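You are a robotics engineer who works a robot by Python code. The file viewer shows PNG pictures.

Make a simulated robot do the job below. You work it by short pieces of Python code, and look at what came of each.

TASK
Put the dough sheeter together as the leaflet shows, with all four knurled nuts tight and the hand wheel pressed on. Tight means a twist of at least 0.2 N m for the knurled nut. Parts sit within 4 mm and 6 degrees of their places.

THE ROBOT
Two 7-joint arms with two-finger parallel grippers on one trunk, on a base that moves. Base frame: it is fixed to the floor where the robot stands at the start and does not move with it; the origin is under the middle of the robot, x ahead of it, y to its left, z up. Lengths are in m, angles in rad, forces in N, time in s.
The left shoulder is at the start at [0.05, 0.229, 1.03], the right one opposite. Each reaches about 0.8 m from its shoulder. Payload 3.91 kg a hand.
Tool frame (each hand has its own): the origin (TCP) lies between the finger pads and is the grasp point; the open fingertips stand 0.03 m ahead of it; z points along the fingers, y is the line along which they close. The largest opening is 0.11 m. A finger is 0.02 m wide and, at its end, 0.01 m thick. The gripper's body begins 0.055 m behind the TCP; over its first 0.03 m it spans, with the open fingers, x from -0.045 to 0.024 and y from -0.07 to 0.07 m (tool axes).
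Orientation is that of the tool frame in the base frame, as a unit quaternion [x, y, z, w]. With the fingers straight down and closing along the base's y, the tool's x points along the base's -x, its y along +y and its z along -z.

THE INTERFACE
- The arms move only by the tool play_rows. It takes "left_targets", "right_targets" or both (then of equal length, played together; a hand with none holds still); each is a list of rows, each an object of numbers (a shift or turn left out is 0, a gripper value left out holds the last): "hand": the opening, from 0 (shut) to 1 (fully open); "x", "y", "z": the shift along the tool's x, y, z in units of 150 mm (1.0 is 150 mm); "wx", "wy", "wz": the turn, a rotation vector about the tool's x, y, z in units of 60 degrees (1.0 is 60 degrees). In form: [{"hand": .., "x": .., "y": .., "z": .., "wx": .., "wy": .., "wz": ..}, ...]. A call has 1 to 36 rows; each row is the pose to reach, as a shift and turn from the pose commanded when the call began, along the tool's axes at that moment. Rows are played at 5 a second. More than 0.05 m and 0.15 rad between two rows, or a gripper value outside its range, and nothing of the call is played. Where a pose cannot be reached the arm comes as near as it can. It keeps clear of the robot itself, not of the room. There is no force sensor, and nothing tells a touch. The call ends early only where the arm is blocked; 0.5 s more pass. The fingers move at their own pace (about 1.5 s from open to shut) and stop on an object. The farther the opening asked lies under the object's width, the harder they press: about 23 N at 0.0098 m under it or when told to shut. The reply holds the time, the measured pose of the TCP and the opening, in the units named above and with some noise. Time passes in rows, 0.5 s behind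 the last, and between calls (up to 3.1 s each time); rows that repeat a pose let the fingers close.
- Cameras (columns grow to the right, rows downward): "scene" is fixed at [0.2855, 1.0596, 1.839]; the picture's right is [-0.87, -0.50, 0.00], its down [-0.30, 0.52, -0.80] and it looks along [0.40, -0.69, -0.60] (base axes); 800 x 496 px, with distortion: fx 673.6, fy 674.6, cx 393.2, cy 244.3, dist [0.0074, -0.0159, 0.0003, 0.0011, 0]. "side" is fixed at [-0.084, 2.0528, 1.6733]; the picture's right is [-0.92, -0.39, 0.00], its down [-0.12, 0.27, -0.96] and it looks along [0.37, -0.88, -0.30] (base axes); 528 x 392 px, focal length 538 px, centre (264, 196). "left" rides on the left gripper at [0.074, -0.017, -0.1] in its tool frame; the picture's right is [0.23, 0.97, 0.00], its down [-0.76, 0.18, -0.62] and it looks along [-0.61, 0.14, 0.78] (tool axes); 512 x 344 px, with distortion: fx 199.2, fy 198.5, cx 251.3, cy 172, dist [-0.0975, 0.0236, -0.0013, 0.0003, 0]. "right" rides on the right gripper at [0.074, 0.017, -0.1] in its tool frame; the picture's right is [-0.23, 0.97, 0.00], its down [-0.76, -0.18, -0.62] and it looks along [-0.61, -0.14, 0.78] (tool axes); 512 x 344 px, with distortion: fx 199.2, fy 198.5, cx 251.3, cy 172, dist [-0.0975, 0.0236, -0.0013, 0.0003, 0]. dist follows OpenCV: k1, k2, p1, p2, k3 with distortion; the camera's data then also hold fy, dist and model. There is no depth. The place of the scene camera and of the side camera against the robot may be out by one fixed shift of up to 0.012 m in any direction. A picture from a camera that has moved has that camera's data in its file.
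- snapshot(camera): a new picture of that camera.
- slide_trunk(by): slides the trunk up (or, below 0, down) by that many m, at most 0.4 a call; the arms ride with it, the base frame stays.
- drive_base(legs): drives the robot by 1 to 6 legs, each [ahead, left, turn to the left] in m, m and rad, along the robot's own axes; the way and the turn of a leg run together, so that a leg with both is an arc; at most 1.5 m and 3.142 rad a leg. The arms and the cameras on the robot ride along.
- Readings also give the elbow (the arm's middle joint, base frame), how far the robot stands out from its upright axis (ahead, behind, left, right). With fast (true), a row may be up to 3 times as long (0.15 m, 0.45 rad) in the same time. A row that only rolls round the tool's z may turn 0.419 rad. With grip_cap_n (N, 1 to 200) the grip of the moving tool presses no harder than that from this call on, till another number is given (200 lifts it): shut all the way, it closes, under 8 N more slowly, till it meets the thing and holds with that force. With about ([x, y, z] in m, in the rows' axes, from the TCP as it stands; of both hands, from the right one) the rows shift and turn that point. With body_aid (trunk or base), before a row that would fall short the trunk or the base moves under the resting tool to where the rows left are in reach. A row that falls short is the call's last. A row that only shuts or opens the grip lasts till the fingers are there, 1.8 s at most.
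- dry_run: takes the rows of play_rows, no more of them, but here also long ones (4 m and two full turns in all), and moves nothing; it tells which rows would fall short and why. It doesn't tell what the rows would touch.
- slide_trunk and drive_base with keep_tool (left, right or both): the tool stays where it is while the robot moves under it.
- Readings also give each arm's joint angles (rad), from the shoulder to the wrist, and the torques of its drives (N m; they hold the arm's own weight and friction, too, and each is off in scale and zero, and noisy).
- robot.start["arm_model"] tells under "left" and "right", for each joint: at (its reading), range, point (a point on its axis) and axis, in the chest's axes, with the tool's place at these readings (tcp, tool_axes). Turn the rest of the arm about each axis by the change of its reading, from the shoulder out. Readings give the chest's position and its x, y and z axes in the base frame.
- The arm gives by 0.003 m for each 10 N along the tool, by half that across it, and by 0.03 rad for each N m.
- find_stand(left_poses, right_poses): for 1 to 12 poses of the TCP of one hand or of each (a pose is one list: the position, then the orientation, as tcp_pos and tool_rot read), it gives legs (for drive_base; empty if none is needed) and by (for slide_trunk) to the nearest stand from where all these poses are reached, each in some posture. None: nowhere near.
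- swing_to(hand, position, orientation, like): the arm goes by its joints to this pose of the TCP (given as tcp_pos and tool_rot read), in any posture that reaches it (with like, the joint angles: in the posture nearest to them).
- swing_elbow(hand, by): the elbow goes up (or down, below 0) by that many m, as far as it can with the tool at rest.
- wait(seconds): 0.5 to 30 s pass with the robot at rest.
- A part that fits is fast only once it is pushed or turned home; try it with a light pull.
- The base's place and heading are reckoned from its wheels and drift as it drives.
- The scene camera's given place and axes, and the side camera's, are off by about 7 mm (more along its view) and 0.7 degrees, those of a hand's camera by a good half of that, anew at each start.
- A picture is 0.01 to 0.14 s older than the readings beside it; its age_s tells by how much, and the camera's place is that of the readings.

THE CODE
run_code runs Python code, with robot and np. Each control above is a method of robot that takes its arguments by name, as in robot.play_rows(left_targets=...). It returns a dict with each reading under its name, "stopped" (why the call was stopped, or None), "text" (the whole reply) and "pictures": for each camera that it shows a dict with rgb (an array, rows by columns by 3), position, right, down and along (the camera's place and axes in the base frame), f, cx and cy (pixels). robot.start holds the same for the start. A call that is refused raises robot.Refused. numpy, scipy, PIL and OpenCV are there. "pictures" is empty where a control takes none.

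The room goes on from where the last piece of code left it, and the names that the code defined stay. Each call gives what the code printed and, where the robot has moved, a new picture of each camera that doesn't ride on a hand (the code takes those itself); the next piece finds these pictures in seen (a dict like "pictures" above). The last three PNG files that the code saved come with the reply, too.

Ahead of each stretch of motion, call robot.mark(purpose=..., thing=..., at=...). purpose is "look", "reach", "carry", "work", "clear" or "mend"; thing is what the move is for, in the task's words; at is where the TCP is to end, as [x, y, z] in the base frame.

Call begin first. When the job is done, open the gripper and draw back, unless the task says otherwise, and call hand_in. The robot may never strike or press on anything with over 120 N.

Request:
begin()

```text
The code runs in /workdir/runs/start0.
t: 0.0
left_tcp_pos: [0.3148, 0.1605, 1.1959]
left_tool_rot: [-0.001, 1.0, -0.001, 0.0]
left_finger_gap: 0.1098
left_joint angles: [2.545, 0.641, -1.627, 1.623, -0.71, 2.011, -1.976]
left_joint torques: [8.21, -2.85, 4.77, -3.19, -0.09, 0.05, 0.06]
left_elbow: [0.1997, 0.3955, 1.2452]
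right_tcp_pos: [0.3254, -0.1369, 1.1593]
right_tool_rot: [0.0, 1.0, 0.001, 0.0]
right_finger_gap: 0.11
right_joint angles: [2.3, 0.611, -1.398, 1.705, -0.833, 2.011, -1.819]
right_joint torques: [10.52, -1.63, 2.64, -4.73, 0.0, 0.07, 0.3]
right_elbow: [0.2482, -0.3903, 1.2088]
trunk travel left (down, up): [-0.25, 0.253]
robot x, y, heading: [0.0026, -0.0001, 0.001]
stands out: [0.37, 0.295, 0.461, 0.456]
chest position: [-0.0006, -0.001, 1.0301]
chest axes: [[1.0, 0.0, 0.0], [0.0, 1.0, 0.0], [0.0, 0.0, 1.0]]
at 0 s; pictures: scene, side
```

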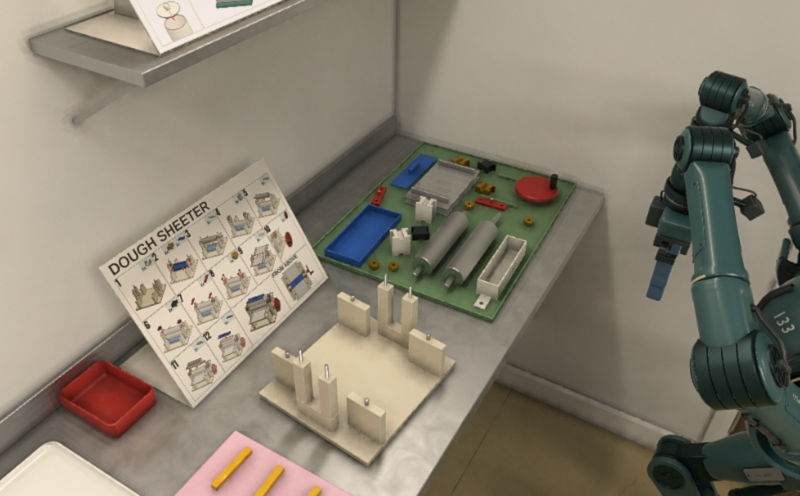

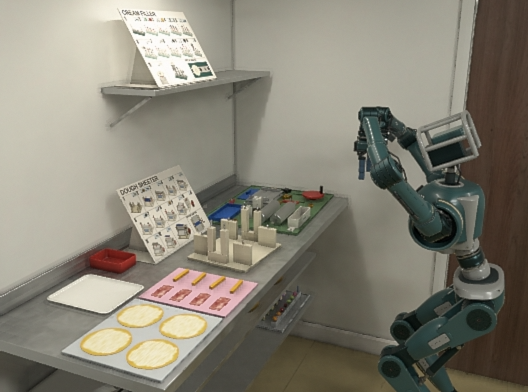

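```python
import numpy as np, cv2
from PIL import Image
print(robot.start.keys())
print(robot.start['arm_model'])
for c in ['left','right','scene','side']:
    r=robot.snapshot(camera=c)
    p=r['pictures'][c]
    print(c,{k:v for k,v in p.items() if k!='rgb'})
    Image.fromarray(p['rgb']).save(f'{c}0.png')
    if c=='scene': sc=p
im=Image.fromarray(sc['rgb']).crop((90,150,340,415)).resize((1250,1325),Image.LANCZOS); im.save('leaf.png')
Image.open('left0.png').resize((1024,688),Image.LANCZOS).save('l.png')
Image.open('right0.png').resize((1024,688),Image.LANCZOS).save('r.png')
```

```text
dict_keys(['stopped', 'text', 't', 'left_tcp_pos', 'left_tool_rot', 'left_finger_gap', 'left_joint angles', 'left_joint torques', 'left_elbow', 'right_tcp_pos', 'right_tool_rot', 'right_finger_gap', 'right_joint angles', 'right_joint torques', 'right_elbow', 'trunk travel left (down, up)', 'robot x, y, heading', 'stands out', 'chest position', 'chest axes', 'pictures', 'arm_model'])
{'left': {'at': [2.54399, 0.64123, -1.627, 1.62368, -0.70983, 2.00992, -1.97589], 'range': [[-1.15192, 2.96706], [-0.40143, 2.56563], [-2.56563, 2.56563], [0.03491, 2.51327], [-2.86234, 2.86234], [-2.00713, 2.00713], [-3.00197, 3.00197]], 'point': [[0.05, 0.1646, 0.0], [0.05, 0.229, 0.0], [0.0919, 0.2846, 0.0616], [0.1974, 0.3984, 0.2146], [0.2412, 0.3298, 0.2693], [0.3143, 0.1604, 0.3563], [0.3143, 0.1603, 0.3013]], 'axis': [[0.0, -1.0, 0.0], [-0.8267, 0.0, 0.5626], [-0.4508, -0.5982, -0.6625], [0.8065, 0.0451, -0.5895], [-0.3581, 0.8306, -0.4264], [0.9183, 0.3959, -0.0001], [-0.0004, 0.0013, 1.0]], 'slides': [False, False, False, False, False, False, False], 'tcp': [0.3143, 0.1601, 0.1663], 'tool_axes': [[-1.0, -0.002, -0.0004], [-0.002, 1.0, -0.0013], [0.0004, -0.0013, -1.0]]}, 'right': {'at': [2.30069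, 0.61104, -1.39818, 1.70588, -0.83165, 2.00992, -1.81776], 'range': [[-1.15192, 2.96706], [-0.40143, 2.56563], [-2.56563, 2.56563], [0.03491, 2.51327], [-2.86234, 2.86234], [-2.00713, 2.00713], [-3.00197, 3.00197]], 'point': [[0.05, -0.1646, 0.0], [0.05, -0.229, 0.0], [0.1068, -0.2824, 0.0508], [0.2453, -0.3907, 0.1794], [0.2796, -0.3158, 0.2325], [0.3248, -0.1369, 0.3196], [0.3248, -0.1368, 0.2646]], 'axis': [[0.0, -1.0, 0.0], [0.6668, 0.0, -0.7453], [0.6104, -0.5738, 0.5461], [-0.7303, -0.1407, 0.6684], [0.2217, 0.8768, 0.4268], [-0.9695, 0.2451, 0.0001], [0.0004, 0.0017, -1.0]], 'slides': [False, False, False, False, False, False, False], 'tcp': [0.3248, -0.1366, 0.1296], 'tool_axes': [[-1.0, 0.0006, -0.0004], [0.0006, 1.0, 0.0017], [0.0004, 0.0017, -1.0]]}}
left {'position': array([0.2408, 0.141 , 1.2975]), 'right': array([-2.280e-01,  9.737e-01, -3.000e-04]), 'down': array([0.7622, 0.1787, 0.6222]), 'along': array([ 0.6058,  0.1417, -0.7829]), 'f': 199.2, 'cx': 251.3, 'cy': 172.0, 'fy': 198.5, 'dist': array([-0.0975,  0.0236, -0.0013,  0.0003,  0.    ]), 'model': 'radial', 'age_s': 0.04}
right {'position': array([ 0.2508, -0.1217,  1.2592]), 'right': array([0.2285, 0.9735, 0.0023]), 'down': array([ 0.7615, -0.1802,  0.6226]), 'along': array([ 0.6065, -0.1405, -0.7826]), 'f': 199.2, 'cx': 251.3, 'cy': 172.0, 'fy': 198.5, 'dist': array([-0.0975,  0.0236, -0.0013,  0.0003,  0.    ]), 'model': 'radial', 'age_s': 0.042}
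scene {'position': array([0.2855, 1.0596, 1.839 ]), 'right': array([-0.8656, -0.5007,  0.    ]), 'down': array([-0.3024,  0.5229, -0.7969]), 'along': array([ 0.399 , -0.6898, -0.6041]), 'f': 673.6, 'cx': 393.2, 'cy': 244.3, 'fy': 674.6, 'dist': array([ 0.0074, -0.0159,  0.0003,  0.0011,  0.    ]), 'model': 'radial', 'age_s': 0.022}
side {'position': array([-0.084 ,  2.0528,  1.6733]), 'right': array([-0.9214, -0.3887,  0.    ]), 'down': array([-0.115 ,  0.2726, -0.9552]), 'along': array([ 0.3713, -0.8801, -0.2959]), 'f': 538.5, 'cx': 264.0, 'cy': 196.0, 'age_s': 0.018}
at 0 s; pictures: leaf.png, l.png, r.png
```

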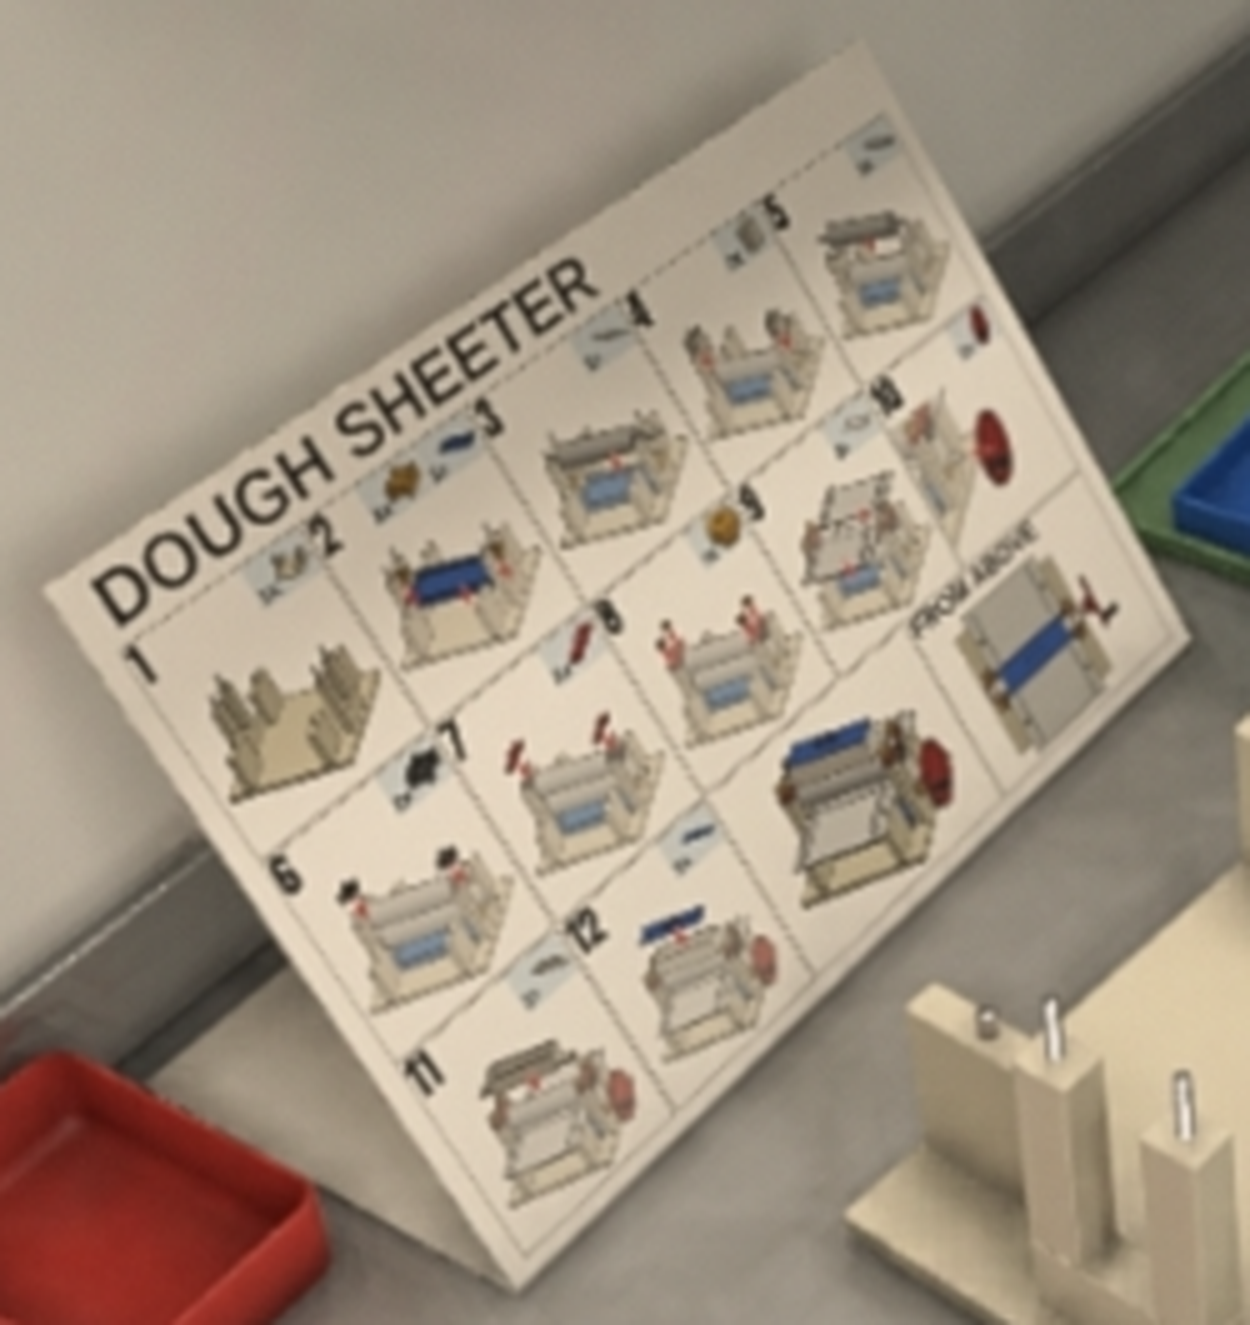

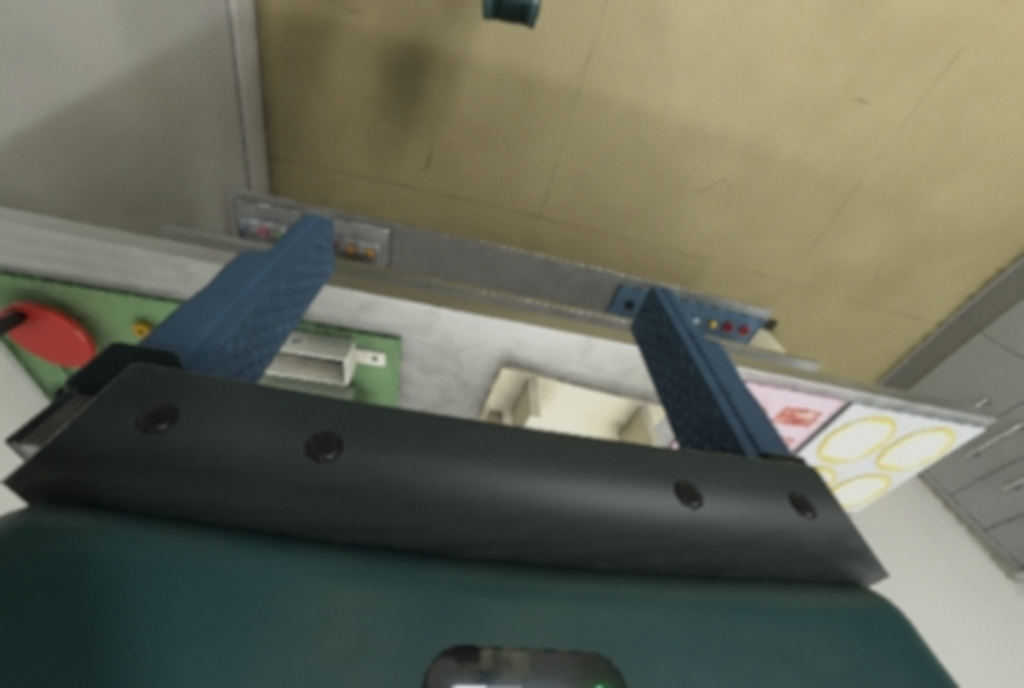

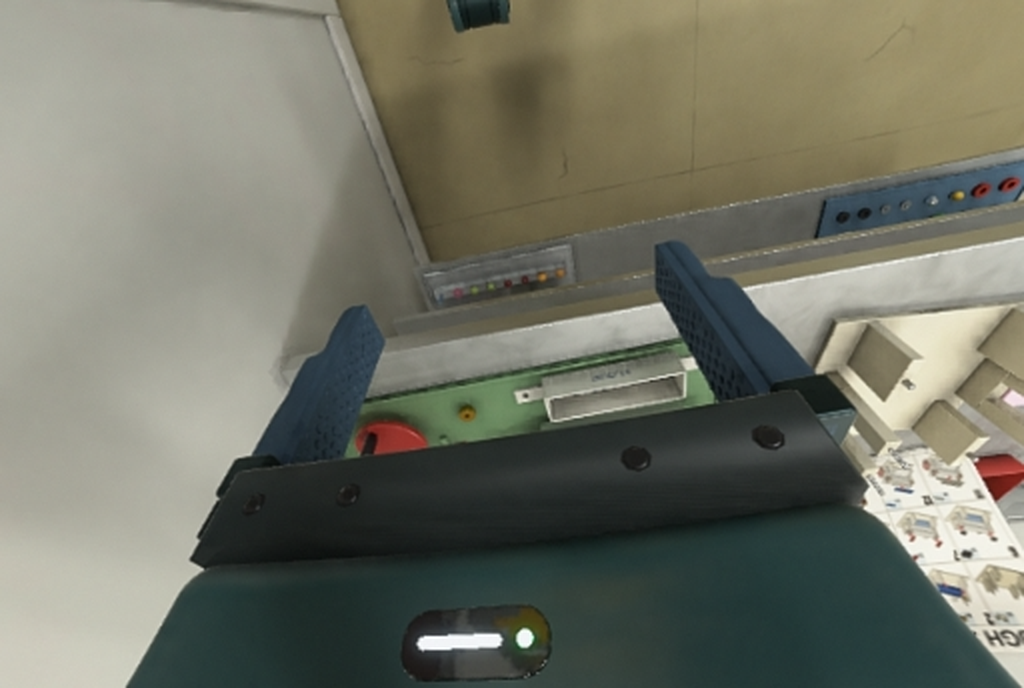

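```python
def avgsnap(c,n=8):
    ps=[robot.snapshot(camera=c)['pictures'][c] for i in range(n)]
    p=dict(ps[-1]); p['rgb']=np.mean([q['rgb'].astype(float) for q in ps],0)
    for k in ['position','right','down','along']:
        p[k]=np.mean([q[k] for q in ps],0)
    return p
def save(a,name,scale=1,box=None):
    im=Image.fromarray(np.clip(a,0,255).astype(np.uint8))
    if box: im=im.crop(box)
    if scale!=1: im=im.resize((int(im.width*scale),int(im.height*scale)),Image.LANCZOS)
    im.save(name)
S=avgsnap('scene',16); SD=avgsnap('side',16)
src=np.float32([[99,266.5],[262.5,158],[328,277.5],[193,408]])
W,H=1500,1080
M=cv2.getPerspectiveTransform(src,np.float32([[0,0],[W,0],[W,H],[0,H]]))
save(cv2.warpPerspective(S['rgb'].astype(np.float32),M,(W,H),flags=cv2.INTER_LANCZOS4),'leaf.png')
save(S['rgb'],'tray.png',5,(305,130,595,330))
save(S['rgb'],'base.png',5.5,(250,265,470,475))
```

```text
at 0 s; pictures: leaf.png, tray.png, base.png
```

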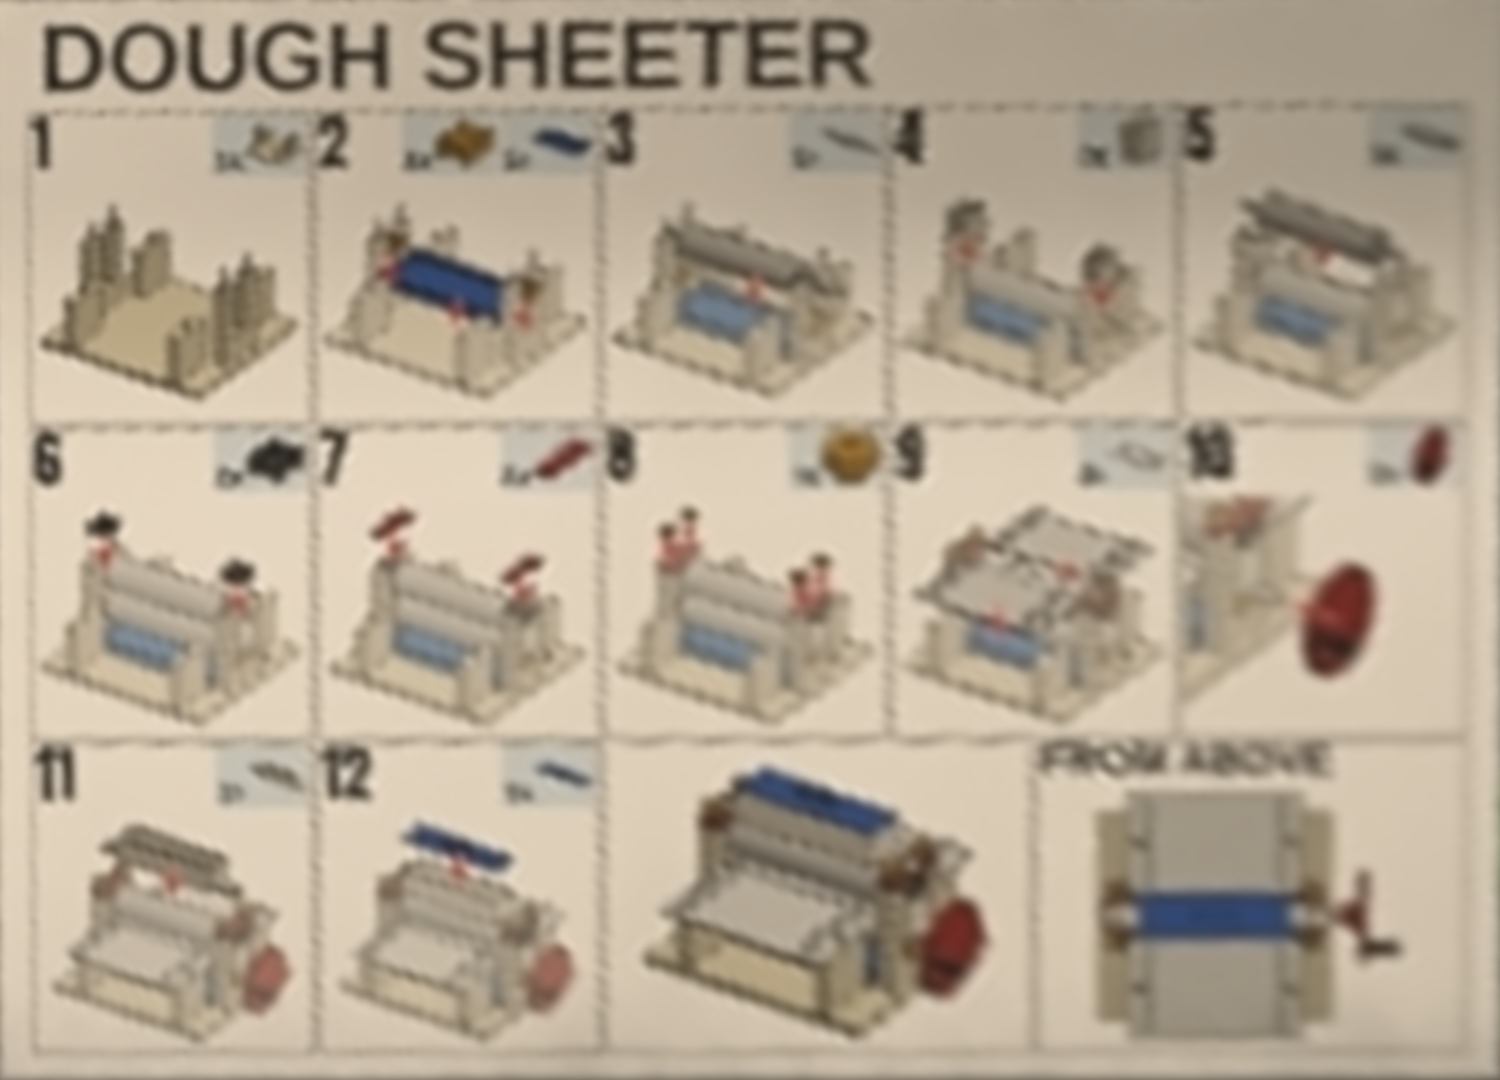

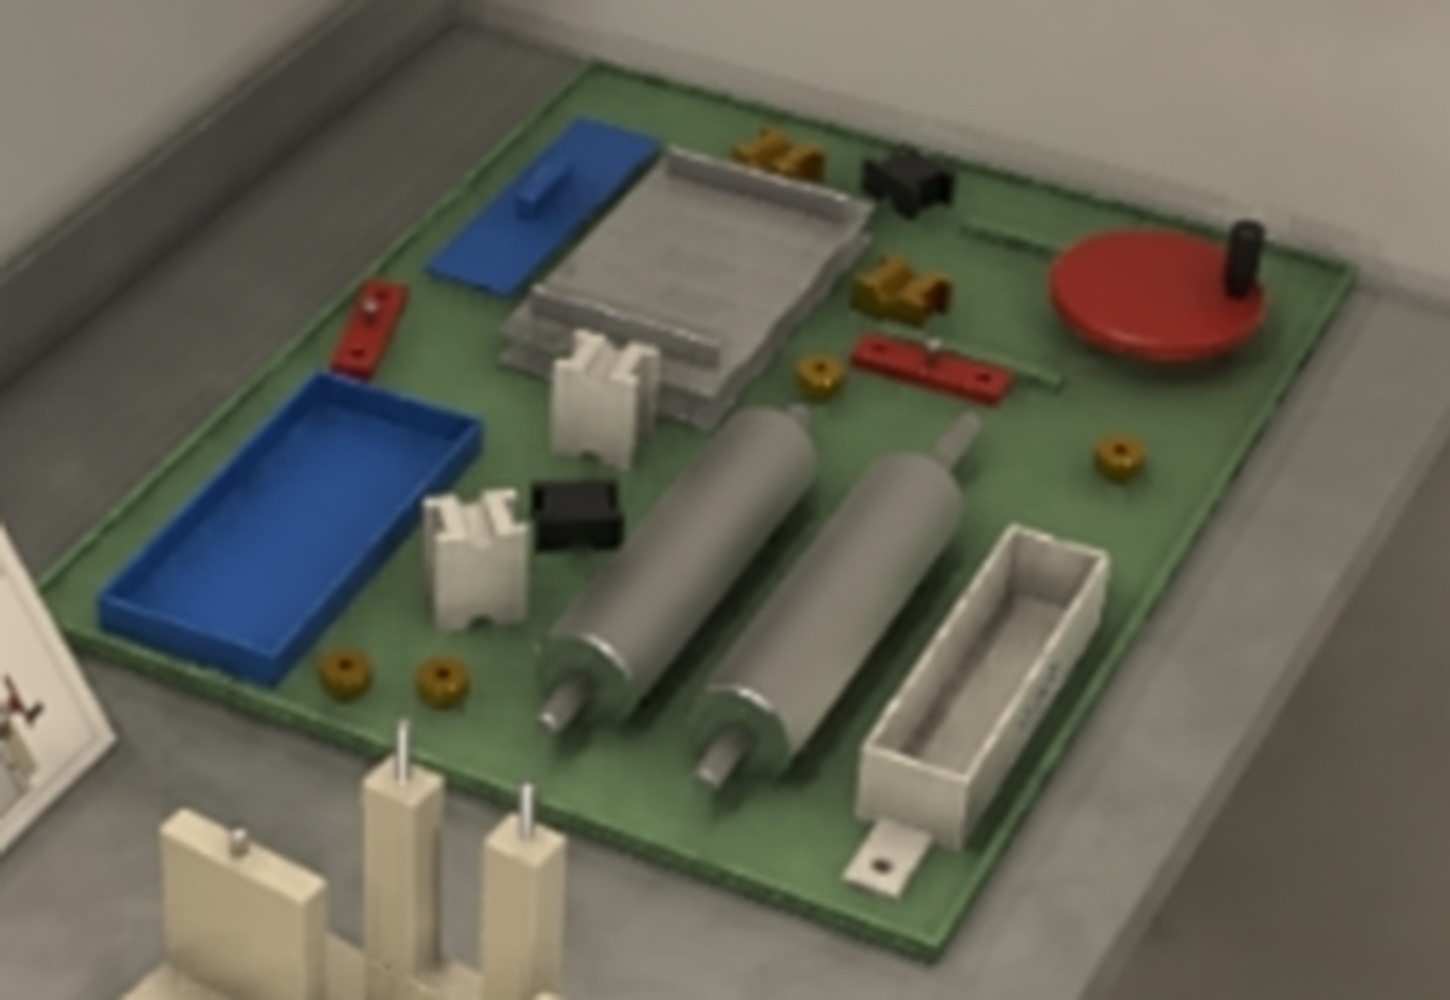

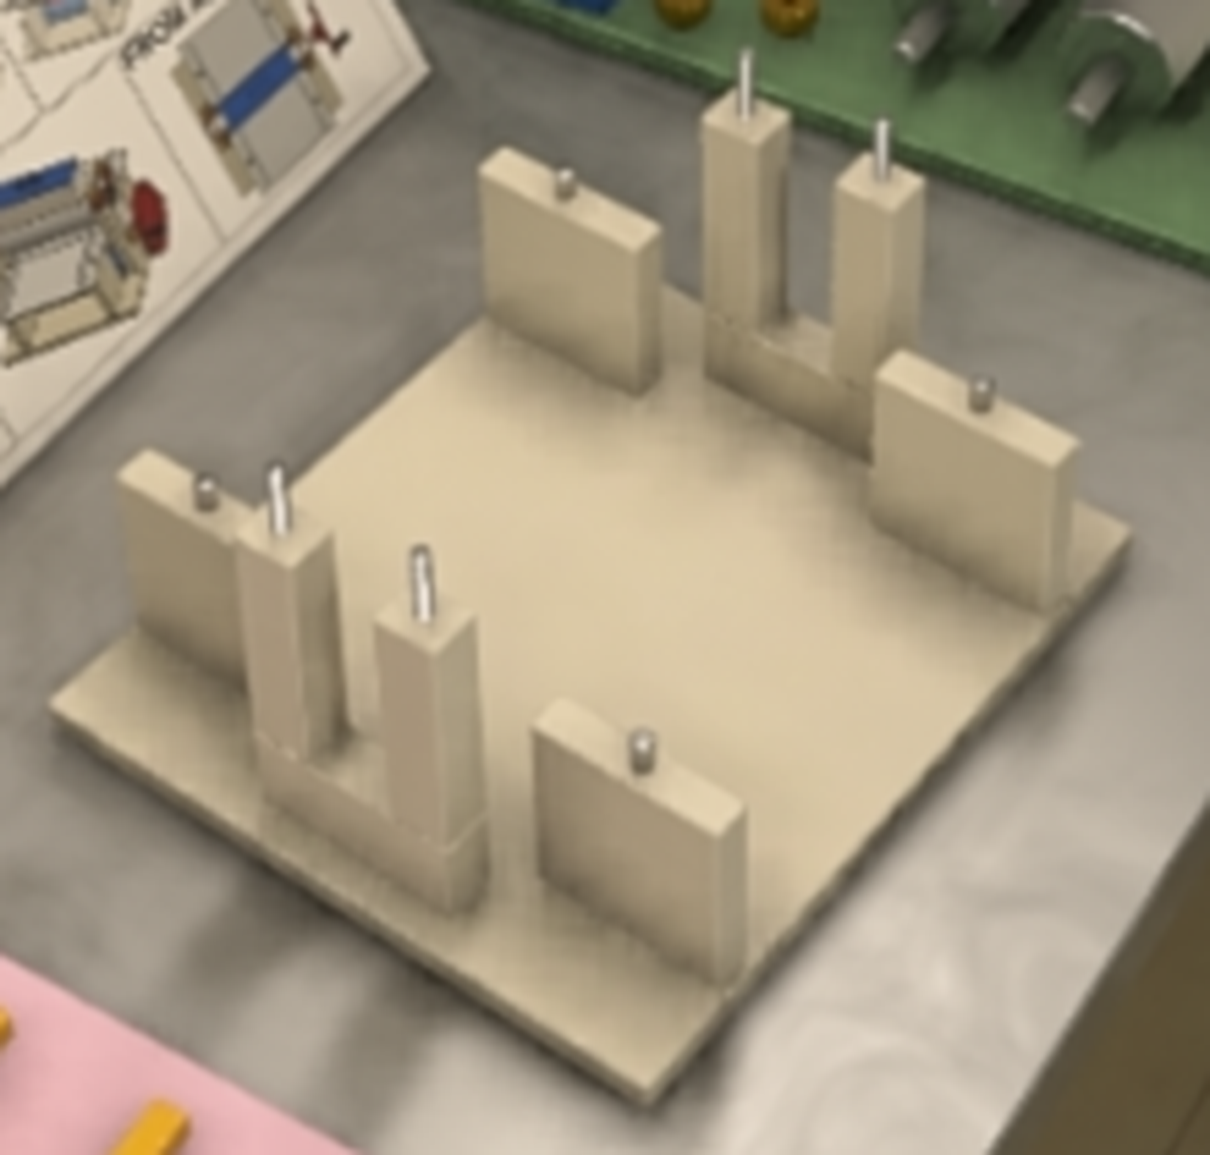

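```python
import time
from scipy.spatial.transform import Rotation as Rot
from scipy.optimize import least_squares
np.set_printoptions(precision=4,suppress=True,linewidth=150)
def Kd(p):
    K=np.array([[p['f'],0,p['cx']],[0,p.get('fy',p['f']),p['cy']],[0,0,1.]]); return K,np.array(p.get('dist',np.zeros(5)),float)
def Rc(p):
    R=np.stack([p['right'],p['down'],p['along']],1); U,_,V=np.linalg.svd(R); return U@V
def ray(p,uv):
    K,d=Kd(p); n=cv2.undistortPointsIter(np.array(uv,float).reshape(-1,1,2),K,d,None,None,(3,50,1e-9)).reshape(-1,2)
    v=np.c_[n,np.ones(len(n))]@Rc(p).T; v/=np.linalg.norm(v,axis=1,keepdims=True)
    return v[0] if np.ndim(uv)==1 else v
def proj(p,X):
    K,d=Kd(p); Xc=(np.array(X,float).reshape(-1,3)-p['position'])@Rc(p)
    uv=cv2.projectPoints(Xc,np.zeros(3),np.zeros(3),K,d)[0].reshape(-1,2)
    return uv[0] if np.ndim(X)==1 else uv
def onz(p,uv,z):
    v=ray(p,uv); o=p['position']
    if v.ndim==1: return o+v*(z-o[2])/v[2]
    return o+v*((z-o[2])/v[:,2])[:,None]
def tri(obs):
    A=np.zeros((3,3));b=np.zeros(3)
    for p,uv in obs:
        v=ray(p,uv);P=np.eye(3)-np.outer(v,v);A+=P;b+=P@p['position']
    X=np.linalg.solve(A,b)
    return X,[np.round(proj(p,X)-uv,1) for p,uv in obs]
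def crop(p,box,scale,name,grid=10,pts=None,gamma=1):
    a=np.clip(p['rgb'],0,255)
    if gamma!=1: a=255*(a/255.)**gamma
    im=Image.fromarray(a.astype(np.uint8)).crop(box); w,h=im.size
    im=np.array(im.resize((int(w*scale),int(h*scale)),Image.BICUBIC))
    if grid:
        for x in range(int(np.ceil(box[0]/grid)*grid),box[2],grid):
            X=int((x-box[0]+.5)*scale); cv2.line(im,(X,0),(X,8),(255,255,0),1); cv2.putText(im,str(x),(X-12,20),0,.4,(255,255,0),1)
        for y in range(int(np.ceil(box[1]/grid)*grid),box[3],grid):
            Y=int((y-box[1]+.5)*scale); cv2.line(im,(0,Y),(8,Y),(255,255,0),1); cv2.putText(im,str(y),(10,Y+4),0,.4,(255,255,0),1)
    if pts is not None:
        for uv in np.array(pts).reshape(-1,2):
            c=(int(round((uv[0]-box[0]+.5)*scale)),int(round((uv[1]-box[1]+.5)*scale))); cv2.drawMarker(im,c,(255,0,255),cv2.MARKER_CROSS,9,1)
    Image.fromarray(im).save(name)
def unc(xy,box,scale): return np.array(xy,float)/scale-0.5+np.array(box[:2])
crop(SD,(175,175,355,285),8,'side.png')
R0=avgsnap('right',8); L0=avgsnap('left',8)
crop(R0,(380,130,512,344),6,'r.png')
crop(R0,(160,150,380,240),6,'r2.png')
```

```text
at 0 s; pictures: side.png, r.png, r2.png
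```

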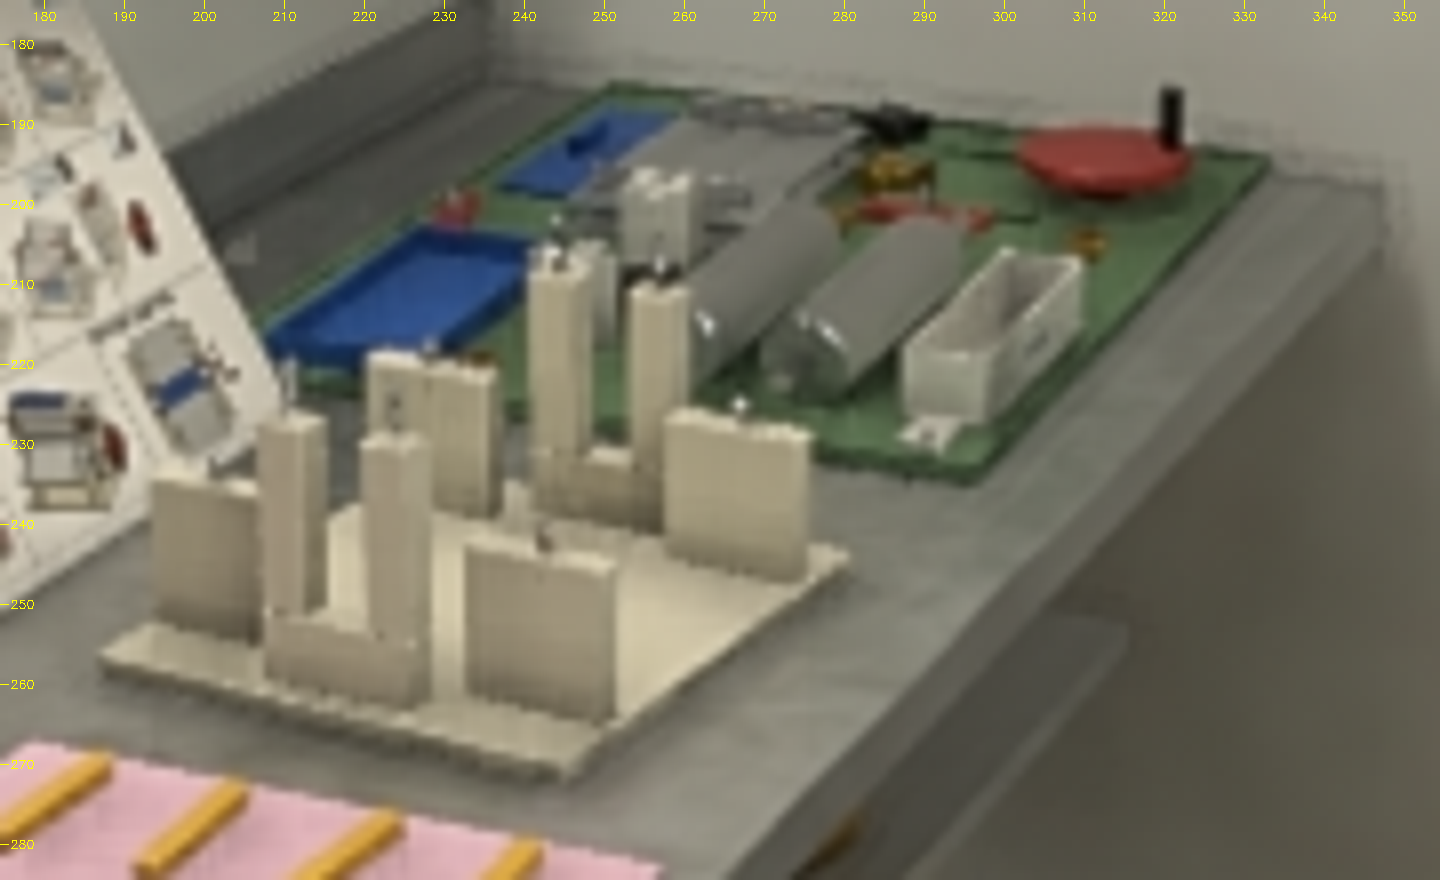

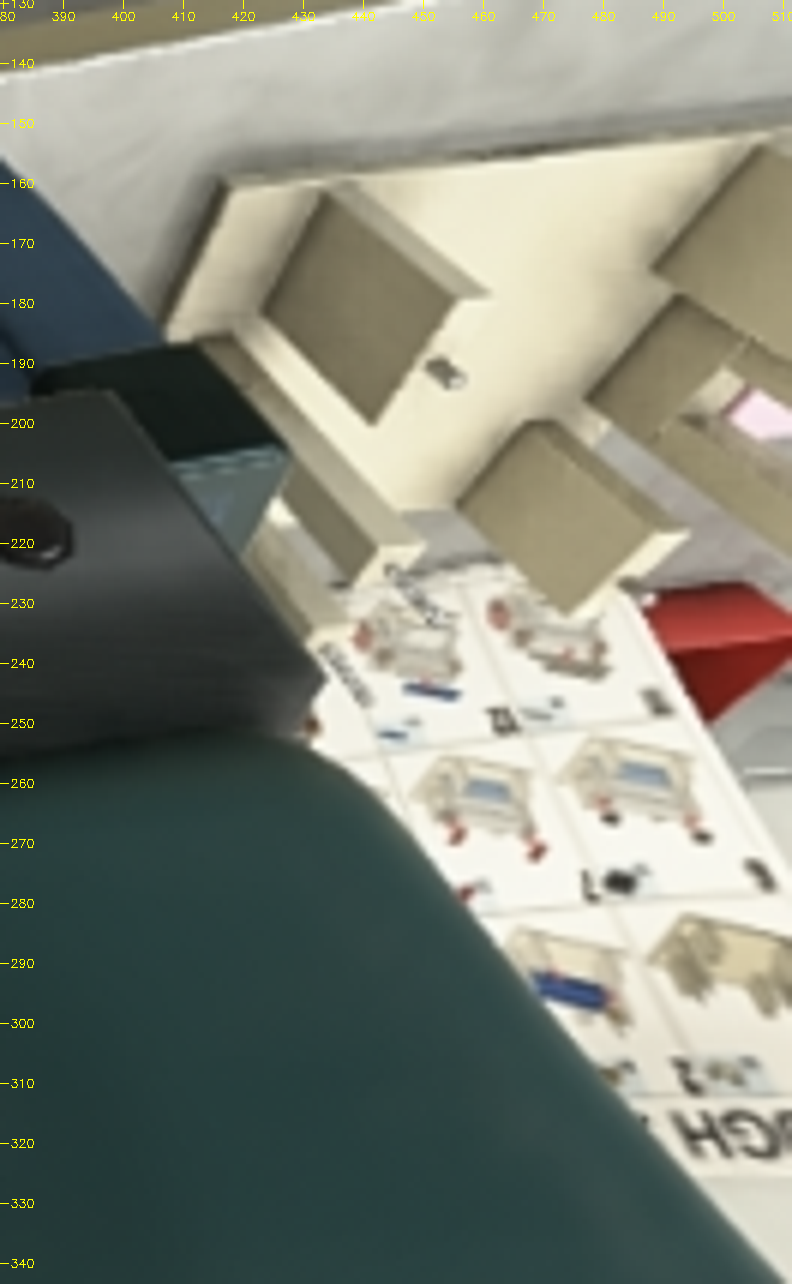

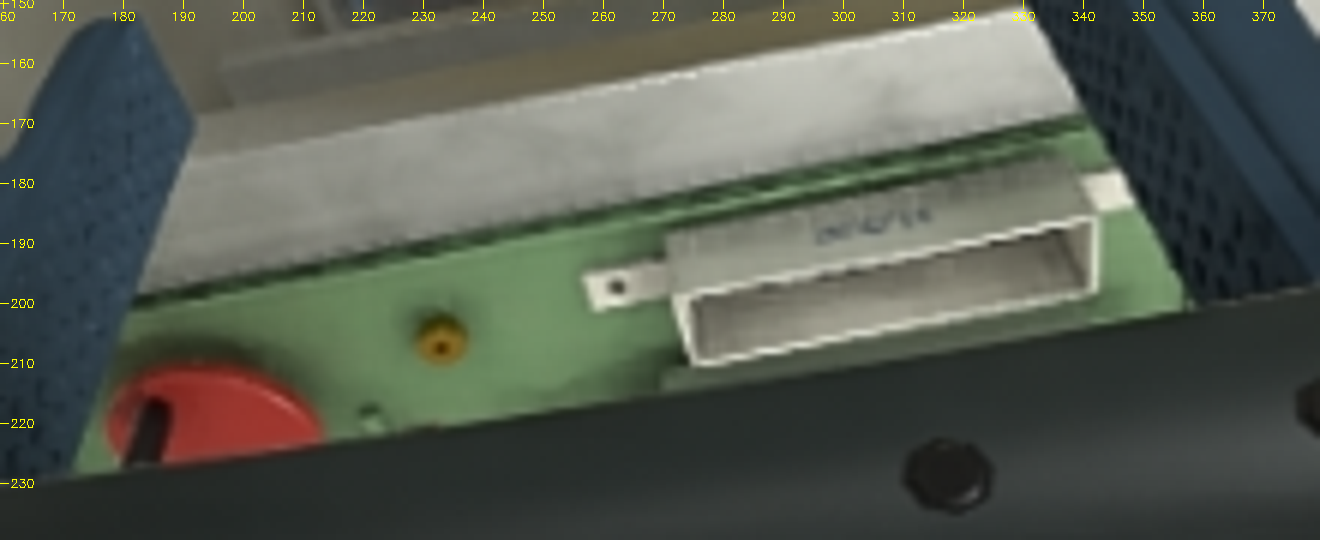

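```python
# picks from crops (earlier crops: base.png box(250,265) scale5.5 ; tray.png box(305,130) scale 5)
bs=lambda x,y: unc((x,y),(250,265),5.5); ts=lambda x,y: unc((x,y),(305,130),5); ss=lambda x,y: unc((x,y),(175,175),8)
rs=lambda x,y: unc((x,y),(380,130),6); r2=lambda x,y: unc((x,y),(160,150),6)
print('plate corner near-right',tri([(S,bs(1131,531)),(SD,ss(850,551)),(R0,rs(230,186))]))
print('plate corner near-right S,R',tri([(S,bs(1131,531)),(R0,rs(230,186))]))
print('plate corner near-left',tri([(S,bs(648,1086)),(SD,ss(567,768))]))
print('plate corner far-left',tri([(S,bs(50,706)),(SD,ss(102,653))]))
print('pin near right top',tri([(S,bs(982,384)),(SD,ss(740,403)),(R0,rs(452,378))]))
print('nut',tri([(S,ts(1121,450)),(SD,ss(1087,236)),(R0,r2(441,347))]))
print('nut S,R',tri([(S,ts(1121,450)),(R0,r2(441,347))]))
print('hopper corner',tri([(S,ts(1110,553)),(SD,ss(1083,259)),(R0,r2(673,297))]))
print('hopper corner2',tri([(S,ts(968,778)),(SD,ss(987,355)),(R0,r2(1097,215))]))
```

```text
plate corner near-right (array([0.6202, 0.2263, 0.8746]), [array([4.7, 4.4]), array([-1.1, -0.3]), array([-0.7,  3.1])])
plate corner near-right S,R (array([0.623 , 0.2275, 0.8743]), [array([3. , 4.3]), array([-0.6,  3.8])])
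plate corner near-left (array([0.6554, 0.4902, 0.8662]), [array([5. , 1.2]), array([-2.4, -0.4])])
plate corner far-left (array([0.9022, 0.4697, 0.8724]), [array([4.8, 1.6]), array([-2.4, -0.8])])
pin near right top (array([0.6605, 0.2694, 0.9616]), [array([4.3, 5.1]), array([-1.1, -0.6]), array([-0.9,  3.1])])
nut (array([ 0.6657, -0.2752,  0.8817]), [array([3.1, 4.3]), array([-1.4, -0.6]), array([-1. ,  2.4])])
nut S,R (array([ 0.6707, -0.2761,  0.8809]), [array([1.2, 3.8]), array([-0.8,  3.3])])
hopper corner (array([ 0.6298, -0.1587,  0.9079]), [array([3.3, 4.6]), array([-1.3, -0.7]), array([-1. ,  2.7])])
hopper corner2 (array([0.6235, 0.0197, 0.9091]), [array([3.9, 4.6]), array([-1.2, -0.6]), array([-0.8,  3. ])])
at 0 s; pictures: none, as the robot has not moved
```

```python
def adj(p,d):
    q=dict(p); R=Rot.from_rotvec(d[3:6]).as_matrix()@Rc(p)
    q['position']=p['position']+d[:3]; q['right'],q['down'],q['along']=R.T; return q
crop(L0,(0,90,512,290),2.8,'l.png',grid=20)
crop(S,(600,50,800,496),3,'s.png',grid=20)
crop(SD,(230,90,528,392),4,'sd.png',grid=20)
```

```text
at 0 s; pictures: l.png, s.png, sd.png
```

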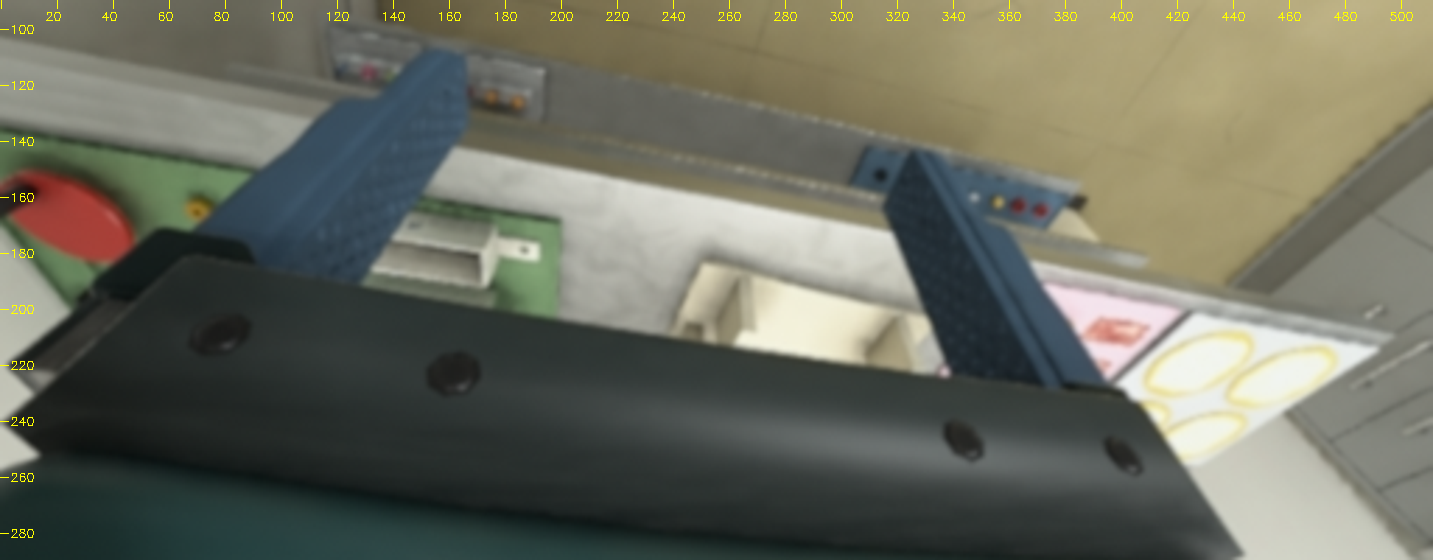

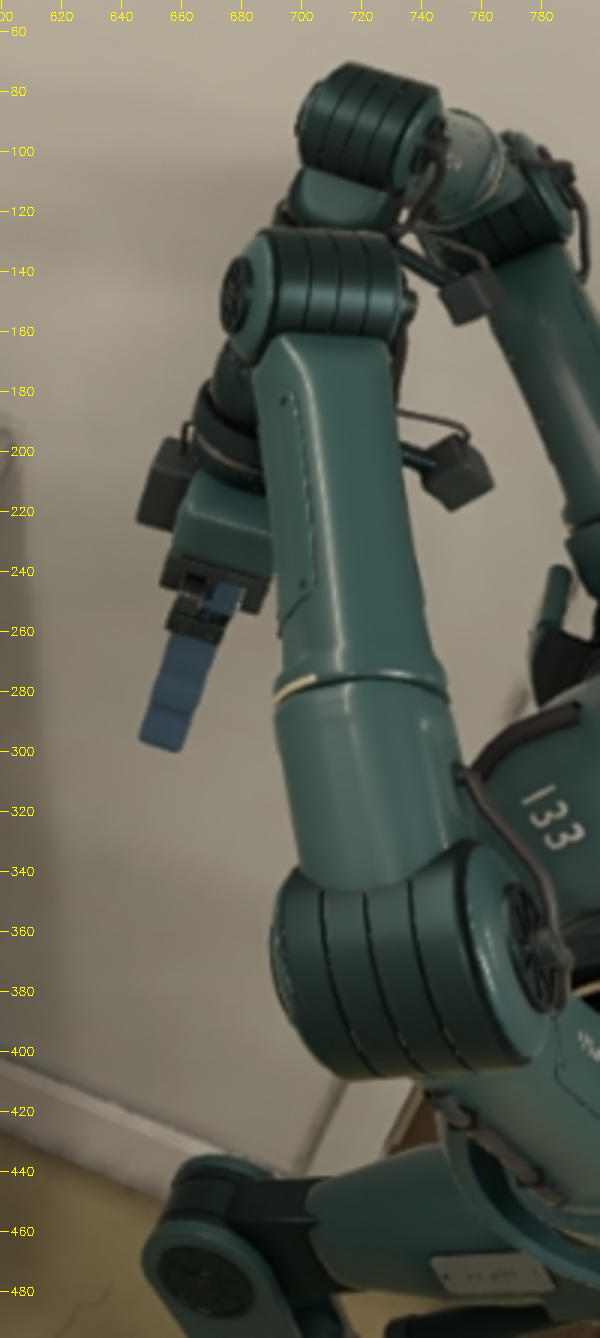

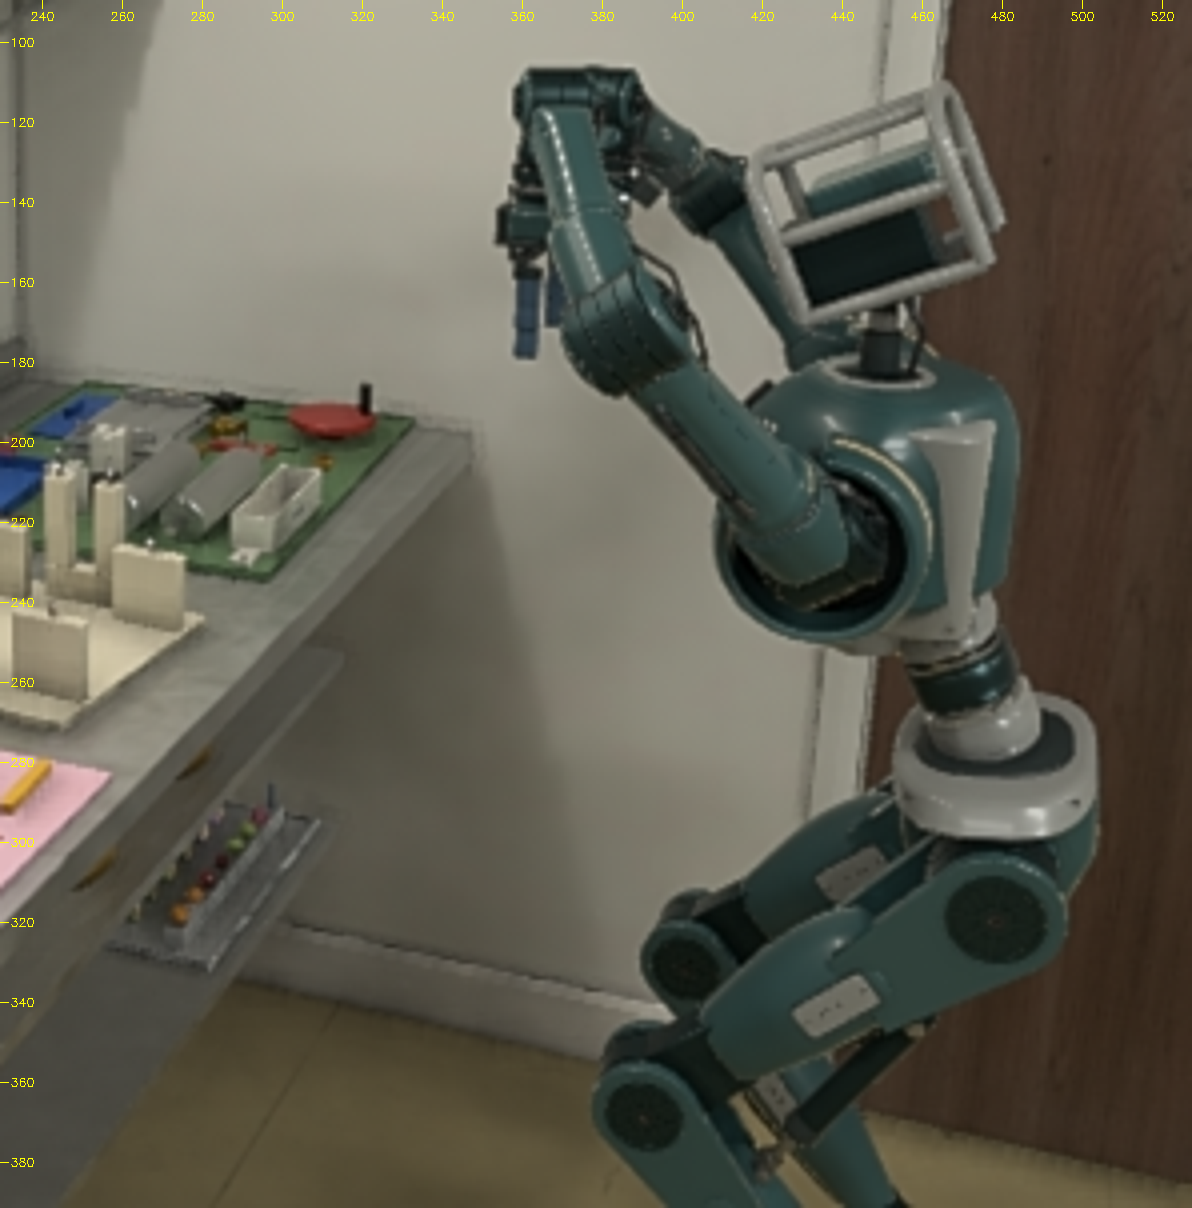

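```python
ls=lambda x,y: unc((x,y),(0,90),2.8); s2=lambda x,y: unc((x,y),(600,50),3); d2=lambda x,y: unc((x,y),(230,90),4)
cams={'S':S,'SD':SD,'R':R0,'L':L0}
P={'pc':[('S',bs(1131,531)),('SD',ss(850,551)),('R',rs(230,186)),('L',ls(703,263))],
'pnl':[('S',bs(648,1086)),('SD',ss(567,768))],
'pfl':[('S',bs(50,706)),('SD',ss(102,653))],
'pin':[('S',bs(982,384)),('SD',ss(740,403)),('R',rs(452,378))],
'nut':[('S',ts(1121,450)),('SD',ss(1087,236)),('R',r2(441,347)),('L',ls(197,211))],
'h1':[('S',ts(1110,553)),('SD',ss(1083,259)),('R',r2(673,297))],
'h2':[('S',ts(968,778)),('SD',ss(987,355)),('R',r2(1097,215)),('L',ls(487,253))],
'h3':[('S',ts(862,745)),('SD',ss(902,345)),('R',r2(1099,291)),('L',ls(487,287))],
'h4':[('S',ts(1015,527)),('SD',ss(1003,251)),('R',r2(694,366))],
'hh':[('S',ts(882,864)),('SD',ss(931,435)),('L',ls(524,250))],
'tr1':[('S',ts(935,945)),('SD',ss(975,468)),('L',ls(561,220))],
'tr2':[('S',ts(1355,265)),('SD',ss(1270,157))],
'tr3':[('S',ts(595,62)),('SD',ss(610,84))],
'tabc':[('S',np.array([606.5,194.])),('SD',ss(1383,188)),('R',np.array([143.,178.5]))],
'wl':[('S',bs(1060,463)),('SD',ss(808,435)),('R',rs(488,295))],
}
tl=np.array(robot.start['left_tcp_pos'])
known=[('S',s2(139,739),tl+[0.01,0.065,-0.03]),('S',s2(180,753),tl+[-0.01,0.065,-0.03]),('SD',d2(514,357),tl+[0.01,0.065,-0.03]),('SD',d2(535,358),tl+[-0.01,0.065,-0.03])]
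names=list(P); X0=np.array([tri([(cams[c],uv) for c,uv in P[n]])[0] for n in names])
def res(x):
    cs={c:adj(cams[c],x[6*i:6*i+6]) for i,c in enumerate(cams)}
    X=x[24:].reshape(-1,3); r=[]
    for n,Xn in zip(names,X):
        for c,uv in P[n]: r+=list((proj(cs[c],Xn)-uv)/0.5)
    for c,uv,Xk in known: r+=list((proj(cs[c],Xk)-uv)/0.7)
    for i,c in enumerate(cams):
        sp,sr=(0.009,0.008) if c in('S','SD') else (0.0025,0.004)
        r+=list(x[6*i:6*i+3]/sp)+list(x[6*i+3:6*i+6]/sr)
    i=names.index
    r+=[(X[i('h1'),2]-X[i('h2'),2])/.001,(X[i('tr1'),2]-X[i('tr2'),2])/.001,(X[i('tr1'),2]-X[i('tr3'),2])/.001,(X[i('pc'),2]-X[i('pnl'),2])/.001,(X[i('pc'),2]-X[i('pfl'),2])/.001]
    return np.array(r)
o=least_squares(res,np.r_[np.zeros(24),X0.ravel()],loss='soft_l1')
print(o.x[:24].reshape(4,6)); print(np.sqrt(np.mean(o.fun**2)))
for n,X in zip(names,o.x[24:].reshape(-1,3)): print(n,X)
Sa=adj(S,o.x[:6]); SDa=adj(SD,o.x[6:12]); Ra=adj(R0,o.x[12:18]); La=adj(L0,o.x[18:24])
```

```text
[[-0.0056 -0.0031 -0.0086  0.0032  0.0056 -0.0041]
 [ 0.0036  0.0088 -0.0027 -0.0017 -0.001  -0.0032]
 [-0.0005 -0.0003  0.0019 -0.0002  0.     -0.0004]
 [ 0.0057  0.0006 -0.003   0.0049 -0.0003  0.0044]]
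1.0726872011410802
pc [0.6144 0.2289 0.8723]
pnl [0.6432 0.5017 0.8721]
pfl [0.8899 0.4769 0.8725]
pin [0.6543 0.2711 0.9601]
nut [ 0.6565 -0.271   0.882 ]
h1 [ 0.6217 -0.155   0.9074]
h2 [0.617  0.0227 0.9075]
h3 [0.6636 0.0249 0.9077]
h4 [ 0.6675 -0.153   0.9068]
hh [0.64   0.0499 0.8702]
tr1 [0.6013 0.0828 0.8675]
tr2 [ 0.6145 -0.5133  0.8675]
tr3 [ 1.0697 -0.506   0.8675]
tabc [ 0.525  -0.4904  0.8645]
wl [0.6206 0.2794 0.9494]
at 0 s; pictures: none, as the robot has not moved
```

```python
def ortho(p,z,xr,yr,res,name,step=0.05):
    xs=np.arange(xr[1],xr[0],-res); ys=np.arange(yr[1],yr[0],-res)
    XX,YY=np.meshgrid(xs,ys,indexing='ij'); Pts=np.c_[XX.ravel(),YY.ravel(),np.full(XX.size,z)]
    K,d=Kd(p); Xc=(Pts-p['position'])@Rc(p); n=Xc[:,:2]/Xc[:,2:]; r2_=(n**2).sum(1)
    rad=1+d[0]*r2_+d[1]*r2_**2+d[4]*r2_**3
    u=K[0,0]*(n[:,0]*rad+2*d[2]*n[:,0]*n[:,1]+d[3]*(r2_+2*n[:,0]**2))+K[0,2]; v=K[1,1]*(n[:,1]*rad+d[2]*(r2_+2*n[:,1]**2)+2*d[3]*n[:,0]*n[:,1])+K[1,2]
    u[(Xc[:,2]<=0)|(r2_>3.5)]=-10
    im=cv2.remap(p['rgb'].astype(np.float32),u.reshape(XX.shape).astype(np.float32),v.reshape(XX.shape).astype(np.float32),cv2.INTER_CUBIC)
    im=np.clip(im,0,255).astype(np.uint8).copy()
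    if step:
      for x in np.arange(np.ceil(xr[0]/step)*step,xr[1],step):
        Y=int(round((xr[1]-x)/res)); cv2.line(im,(0,Y),(12,Y),(255,255,0),1); cv2.putText(im,'%.3f'%x,(14,Y+4),0,.4,(255,255,0),1)
        for y in np.arange(np.ceil(yr[0]/step)*step,yr[1],step): cv2.drawMarker(im,(int(round((yr[1]-y)/res)),Y),(0,255,255),cv2.MARKER_CROSS,5,1)
      for y in np.arange(np.ceil(yr[0]/step)*step,yr[1],step):
        X=int(round((yr[1]-y)/res)); cv2.line(im,(X,0),(X,12),(255,255,0),1); cv2.putText(im,'%.3f'%y,(X-18,24),0,.4,(255,255,0),1)
    if name: Image.fromarray(im).save(name)
    return im
_=ortho(Sa,0.868,(0.5,1.25),(-0.6,0.7),0.0009,'top.png')
print('wall base (floor)',onz(SDa,d2(300,985),0),onz(SDa,d2(600,1062),0),onz(Sa,(496,384),0),onz(Sa,(650,452),0))
print('back corner',onz(Sa,(398,133),0.863))
print('knee L',tri([(Sa,s2(207,1281)),(SDa,d2(644,1118))]))
print('lower shelf corner',tri([(SDa,d2(322,822)),(Ra,(209,135)),(La,ls(328,28))]))
print('lower shelf corner2',tri([(SDa,d2(345,655)),(La,ls(228,66))]))
print('upper shelf',tri([(Sa,(143,73)),(SDa,(147,92))]),tri([(Sa,(29,38)),(SDa,(100,87))]))
print('leaflet',tri([(Sa,(99,266.5)),(SDa,(115,190))]),tri([(Sa,(262.5,158)),(SDa,(179,164))]),onz(Sa,(328,277.5),0.865),onz(Sa,(193,408),0.865))
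```

```text
wall base (floor) [ 0.7516 -0.5285  0.    ] [ 0.318  -0.5024  0.    ] [ 0.748  -0.4992  0.    ] [ 0.2137 -0.4849  0.    ]
back corner [ 1.1649 -0.5234  0.863 ]
knee L (array([ 0.1904, -0.3389,  0.0679]), [array([-16.7,   1.4]), array([ 9. , -2.7])])
lower shelf corner (array([ 0.7022, -0.4569,  0.3012]), [array([0.2, 0.3]), array([0.9, 1.5]), array([-0.6, -1.6])])
lower shelf corner2 (array([ 0.6834, -0.4695,  0.5462]), [array([-0.3, -0.2]), array([ 0. , -0.4])])
upper shelf (array([1.0173, 0.4706, 1.4601]), [array([-5.9, -4.4]), array([2.1, 1.8])]) (array([1.2042, 0.4954, 1.4771]), [array([-1.1, -1. ]), array([0.3, 0.4])])
leaflet (array([1.1351, 0.5471, 1.1185]), [array([-0.9, -0.5]), array([0.4, 0.2])]) (array([1.1153, 0.1389, 1.1253]), [array([-0.6, -0.3]), array([0.3, 0.1])]) [0.968  0.1394 0.865 ] [0.9743 0.5582 0.865 ]
at 0 s; pictures: top.png
```

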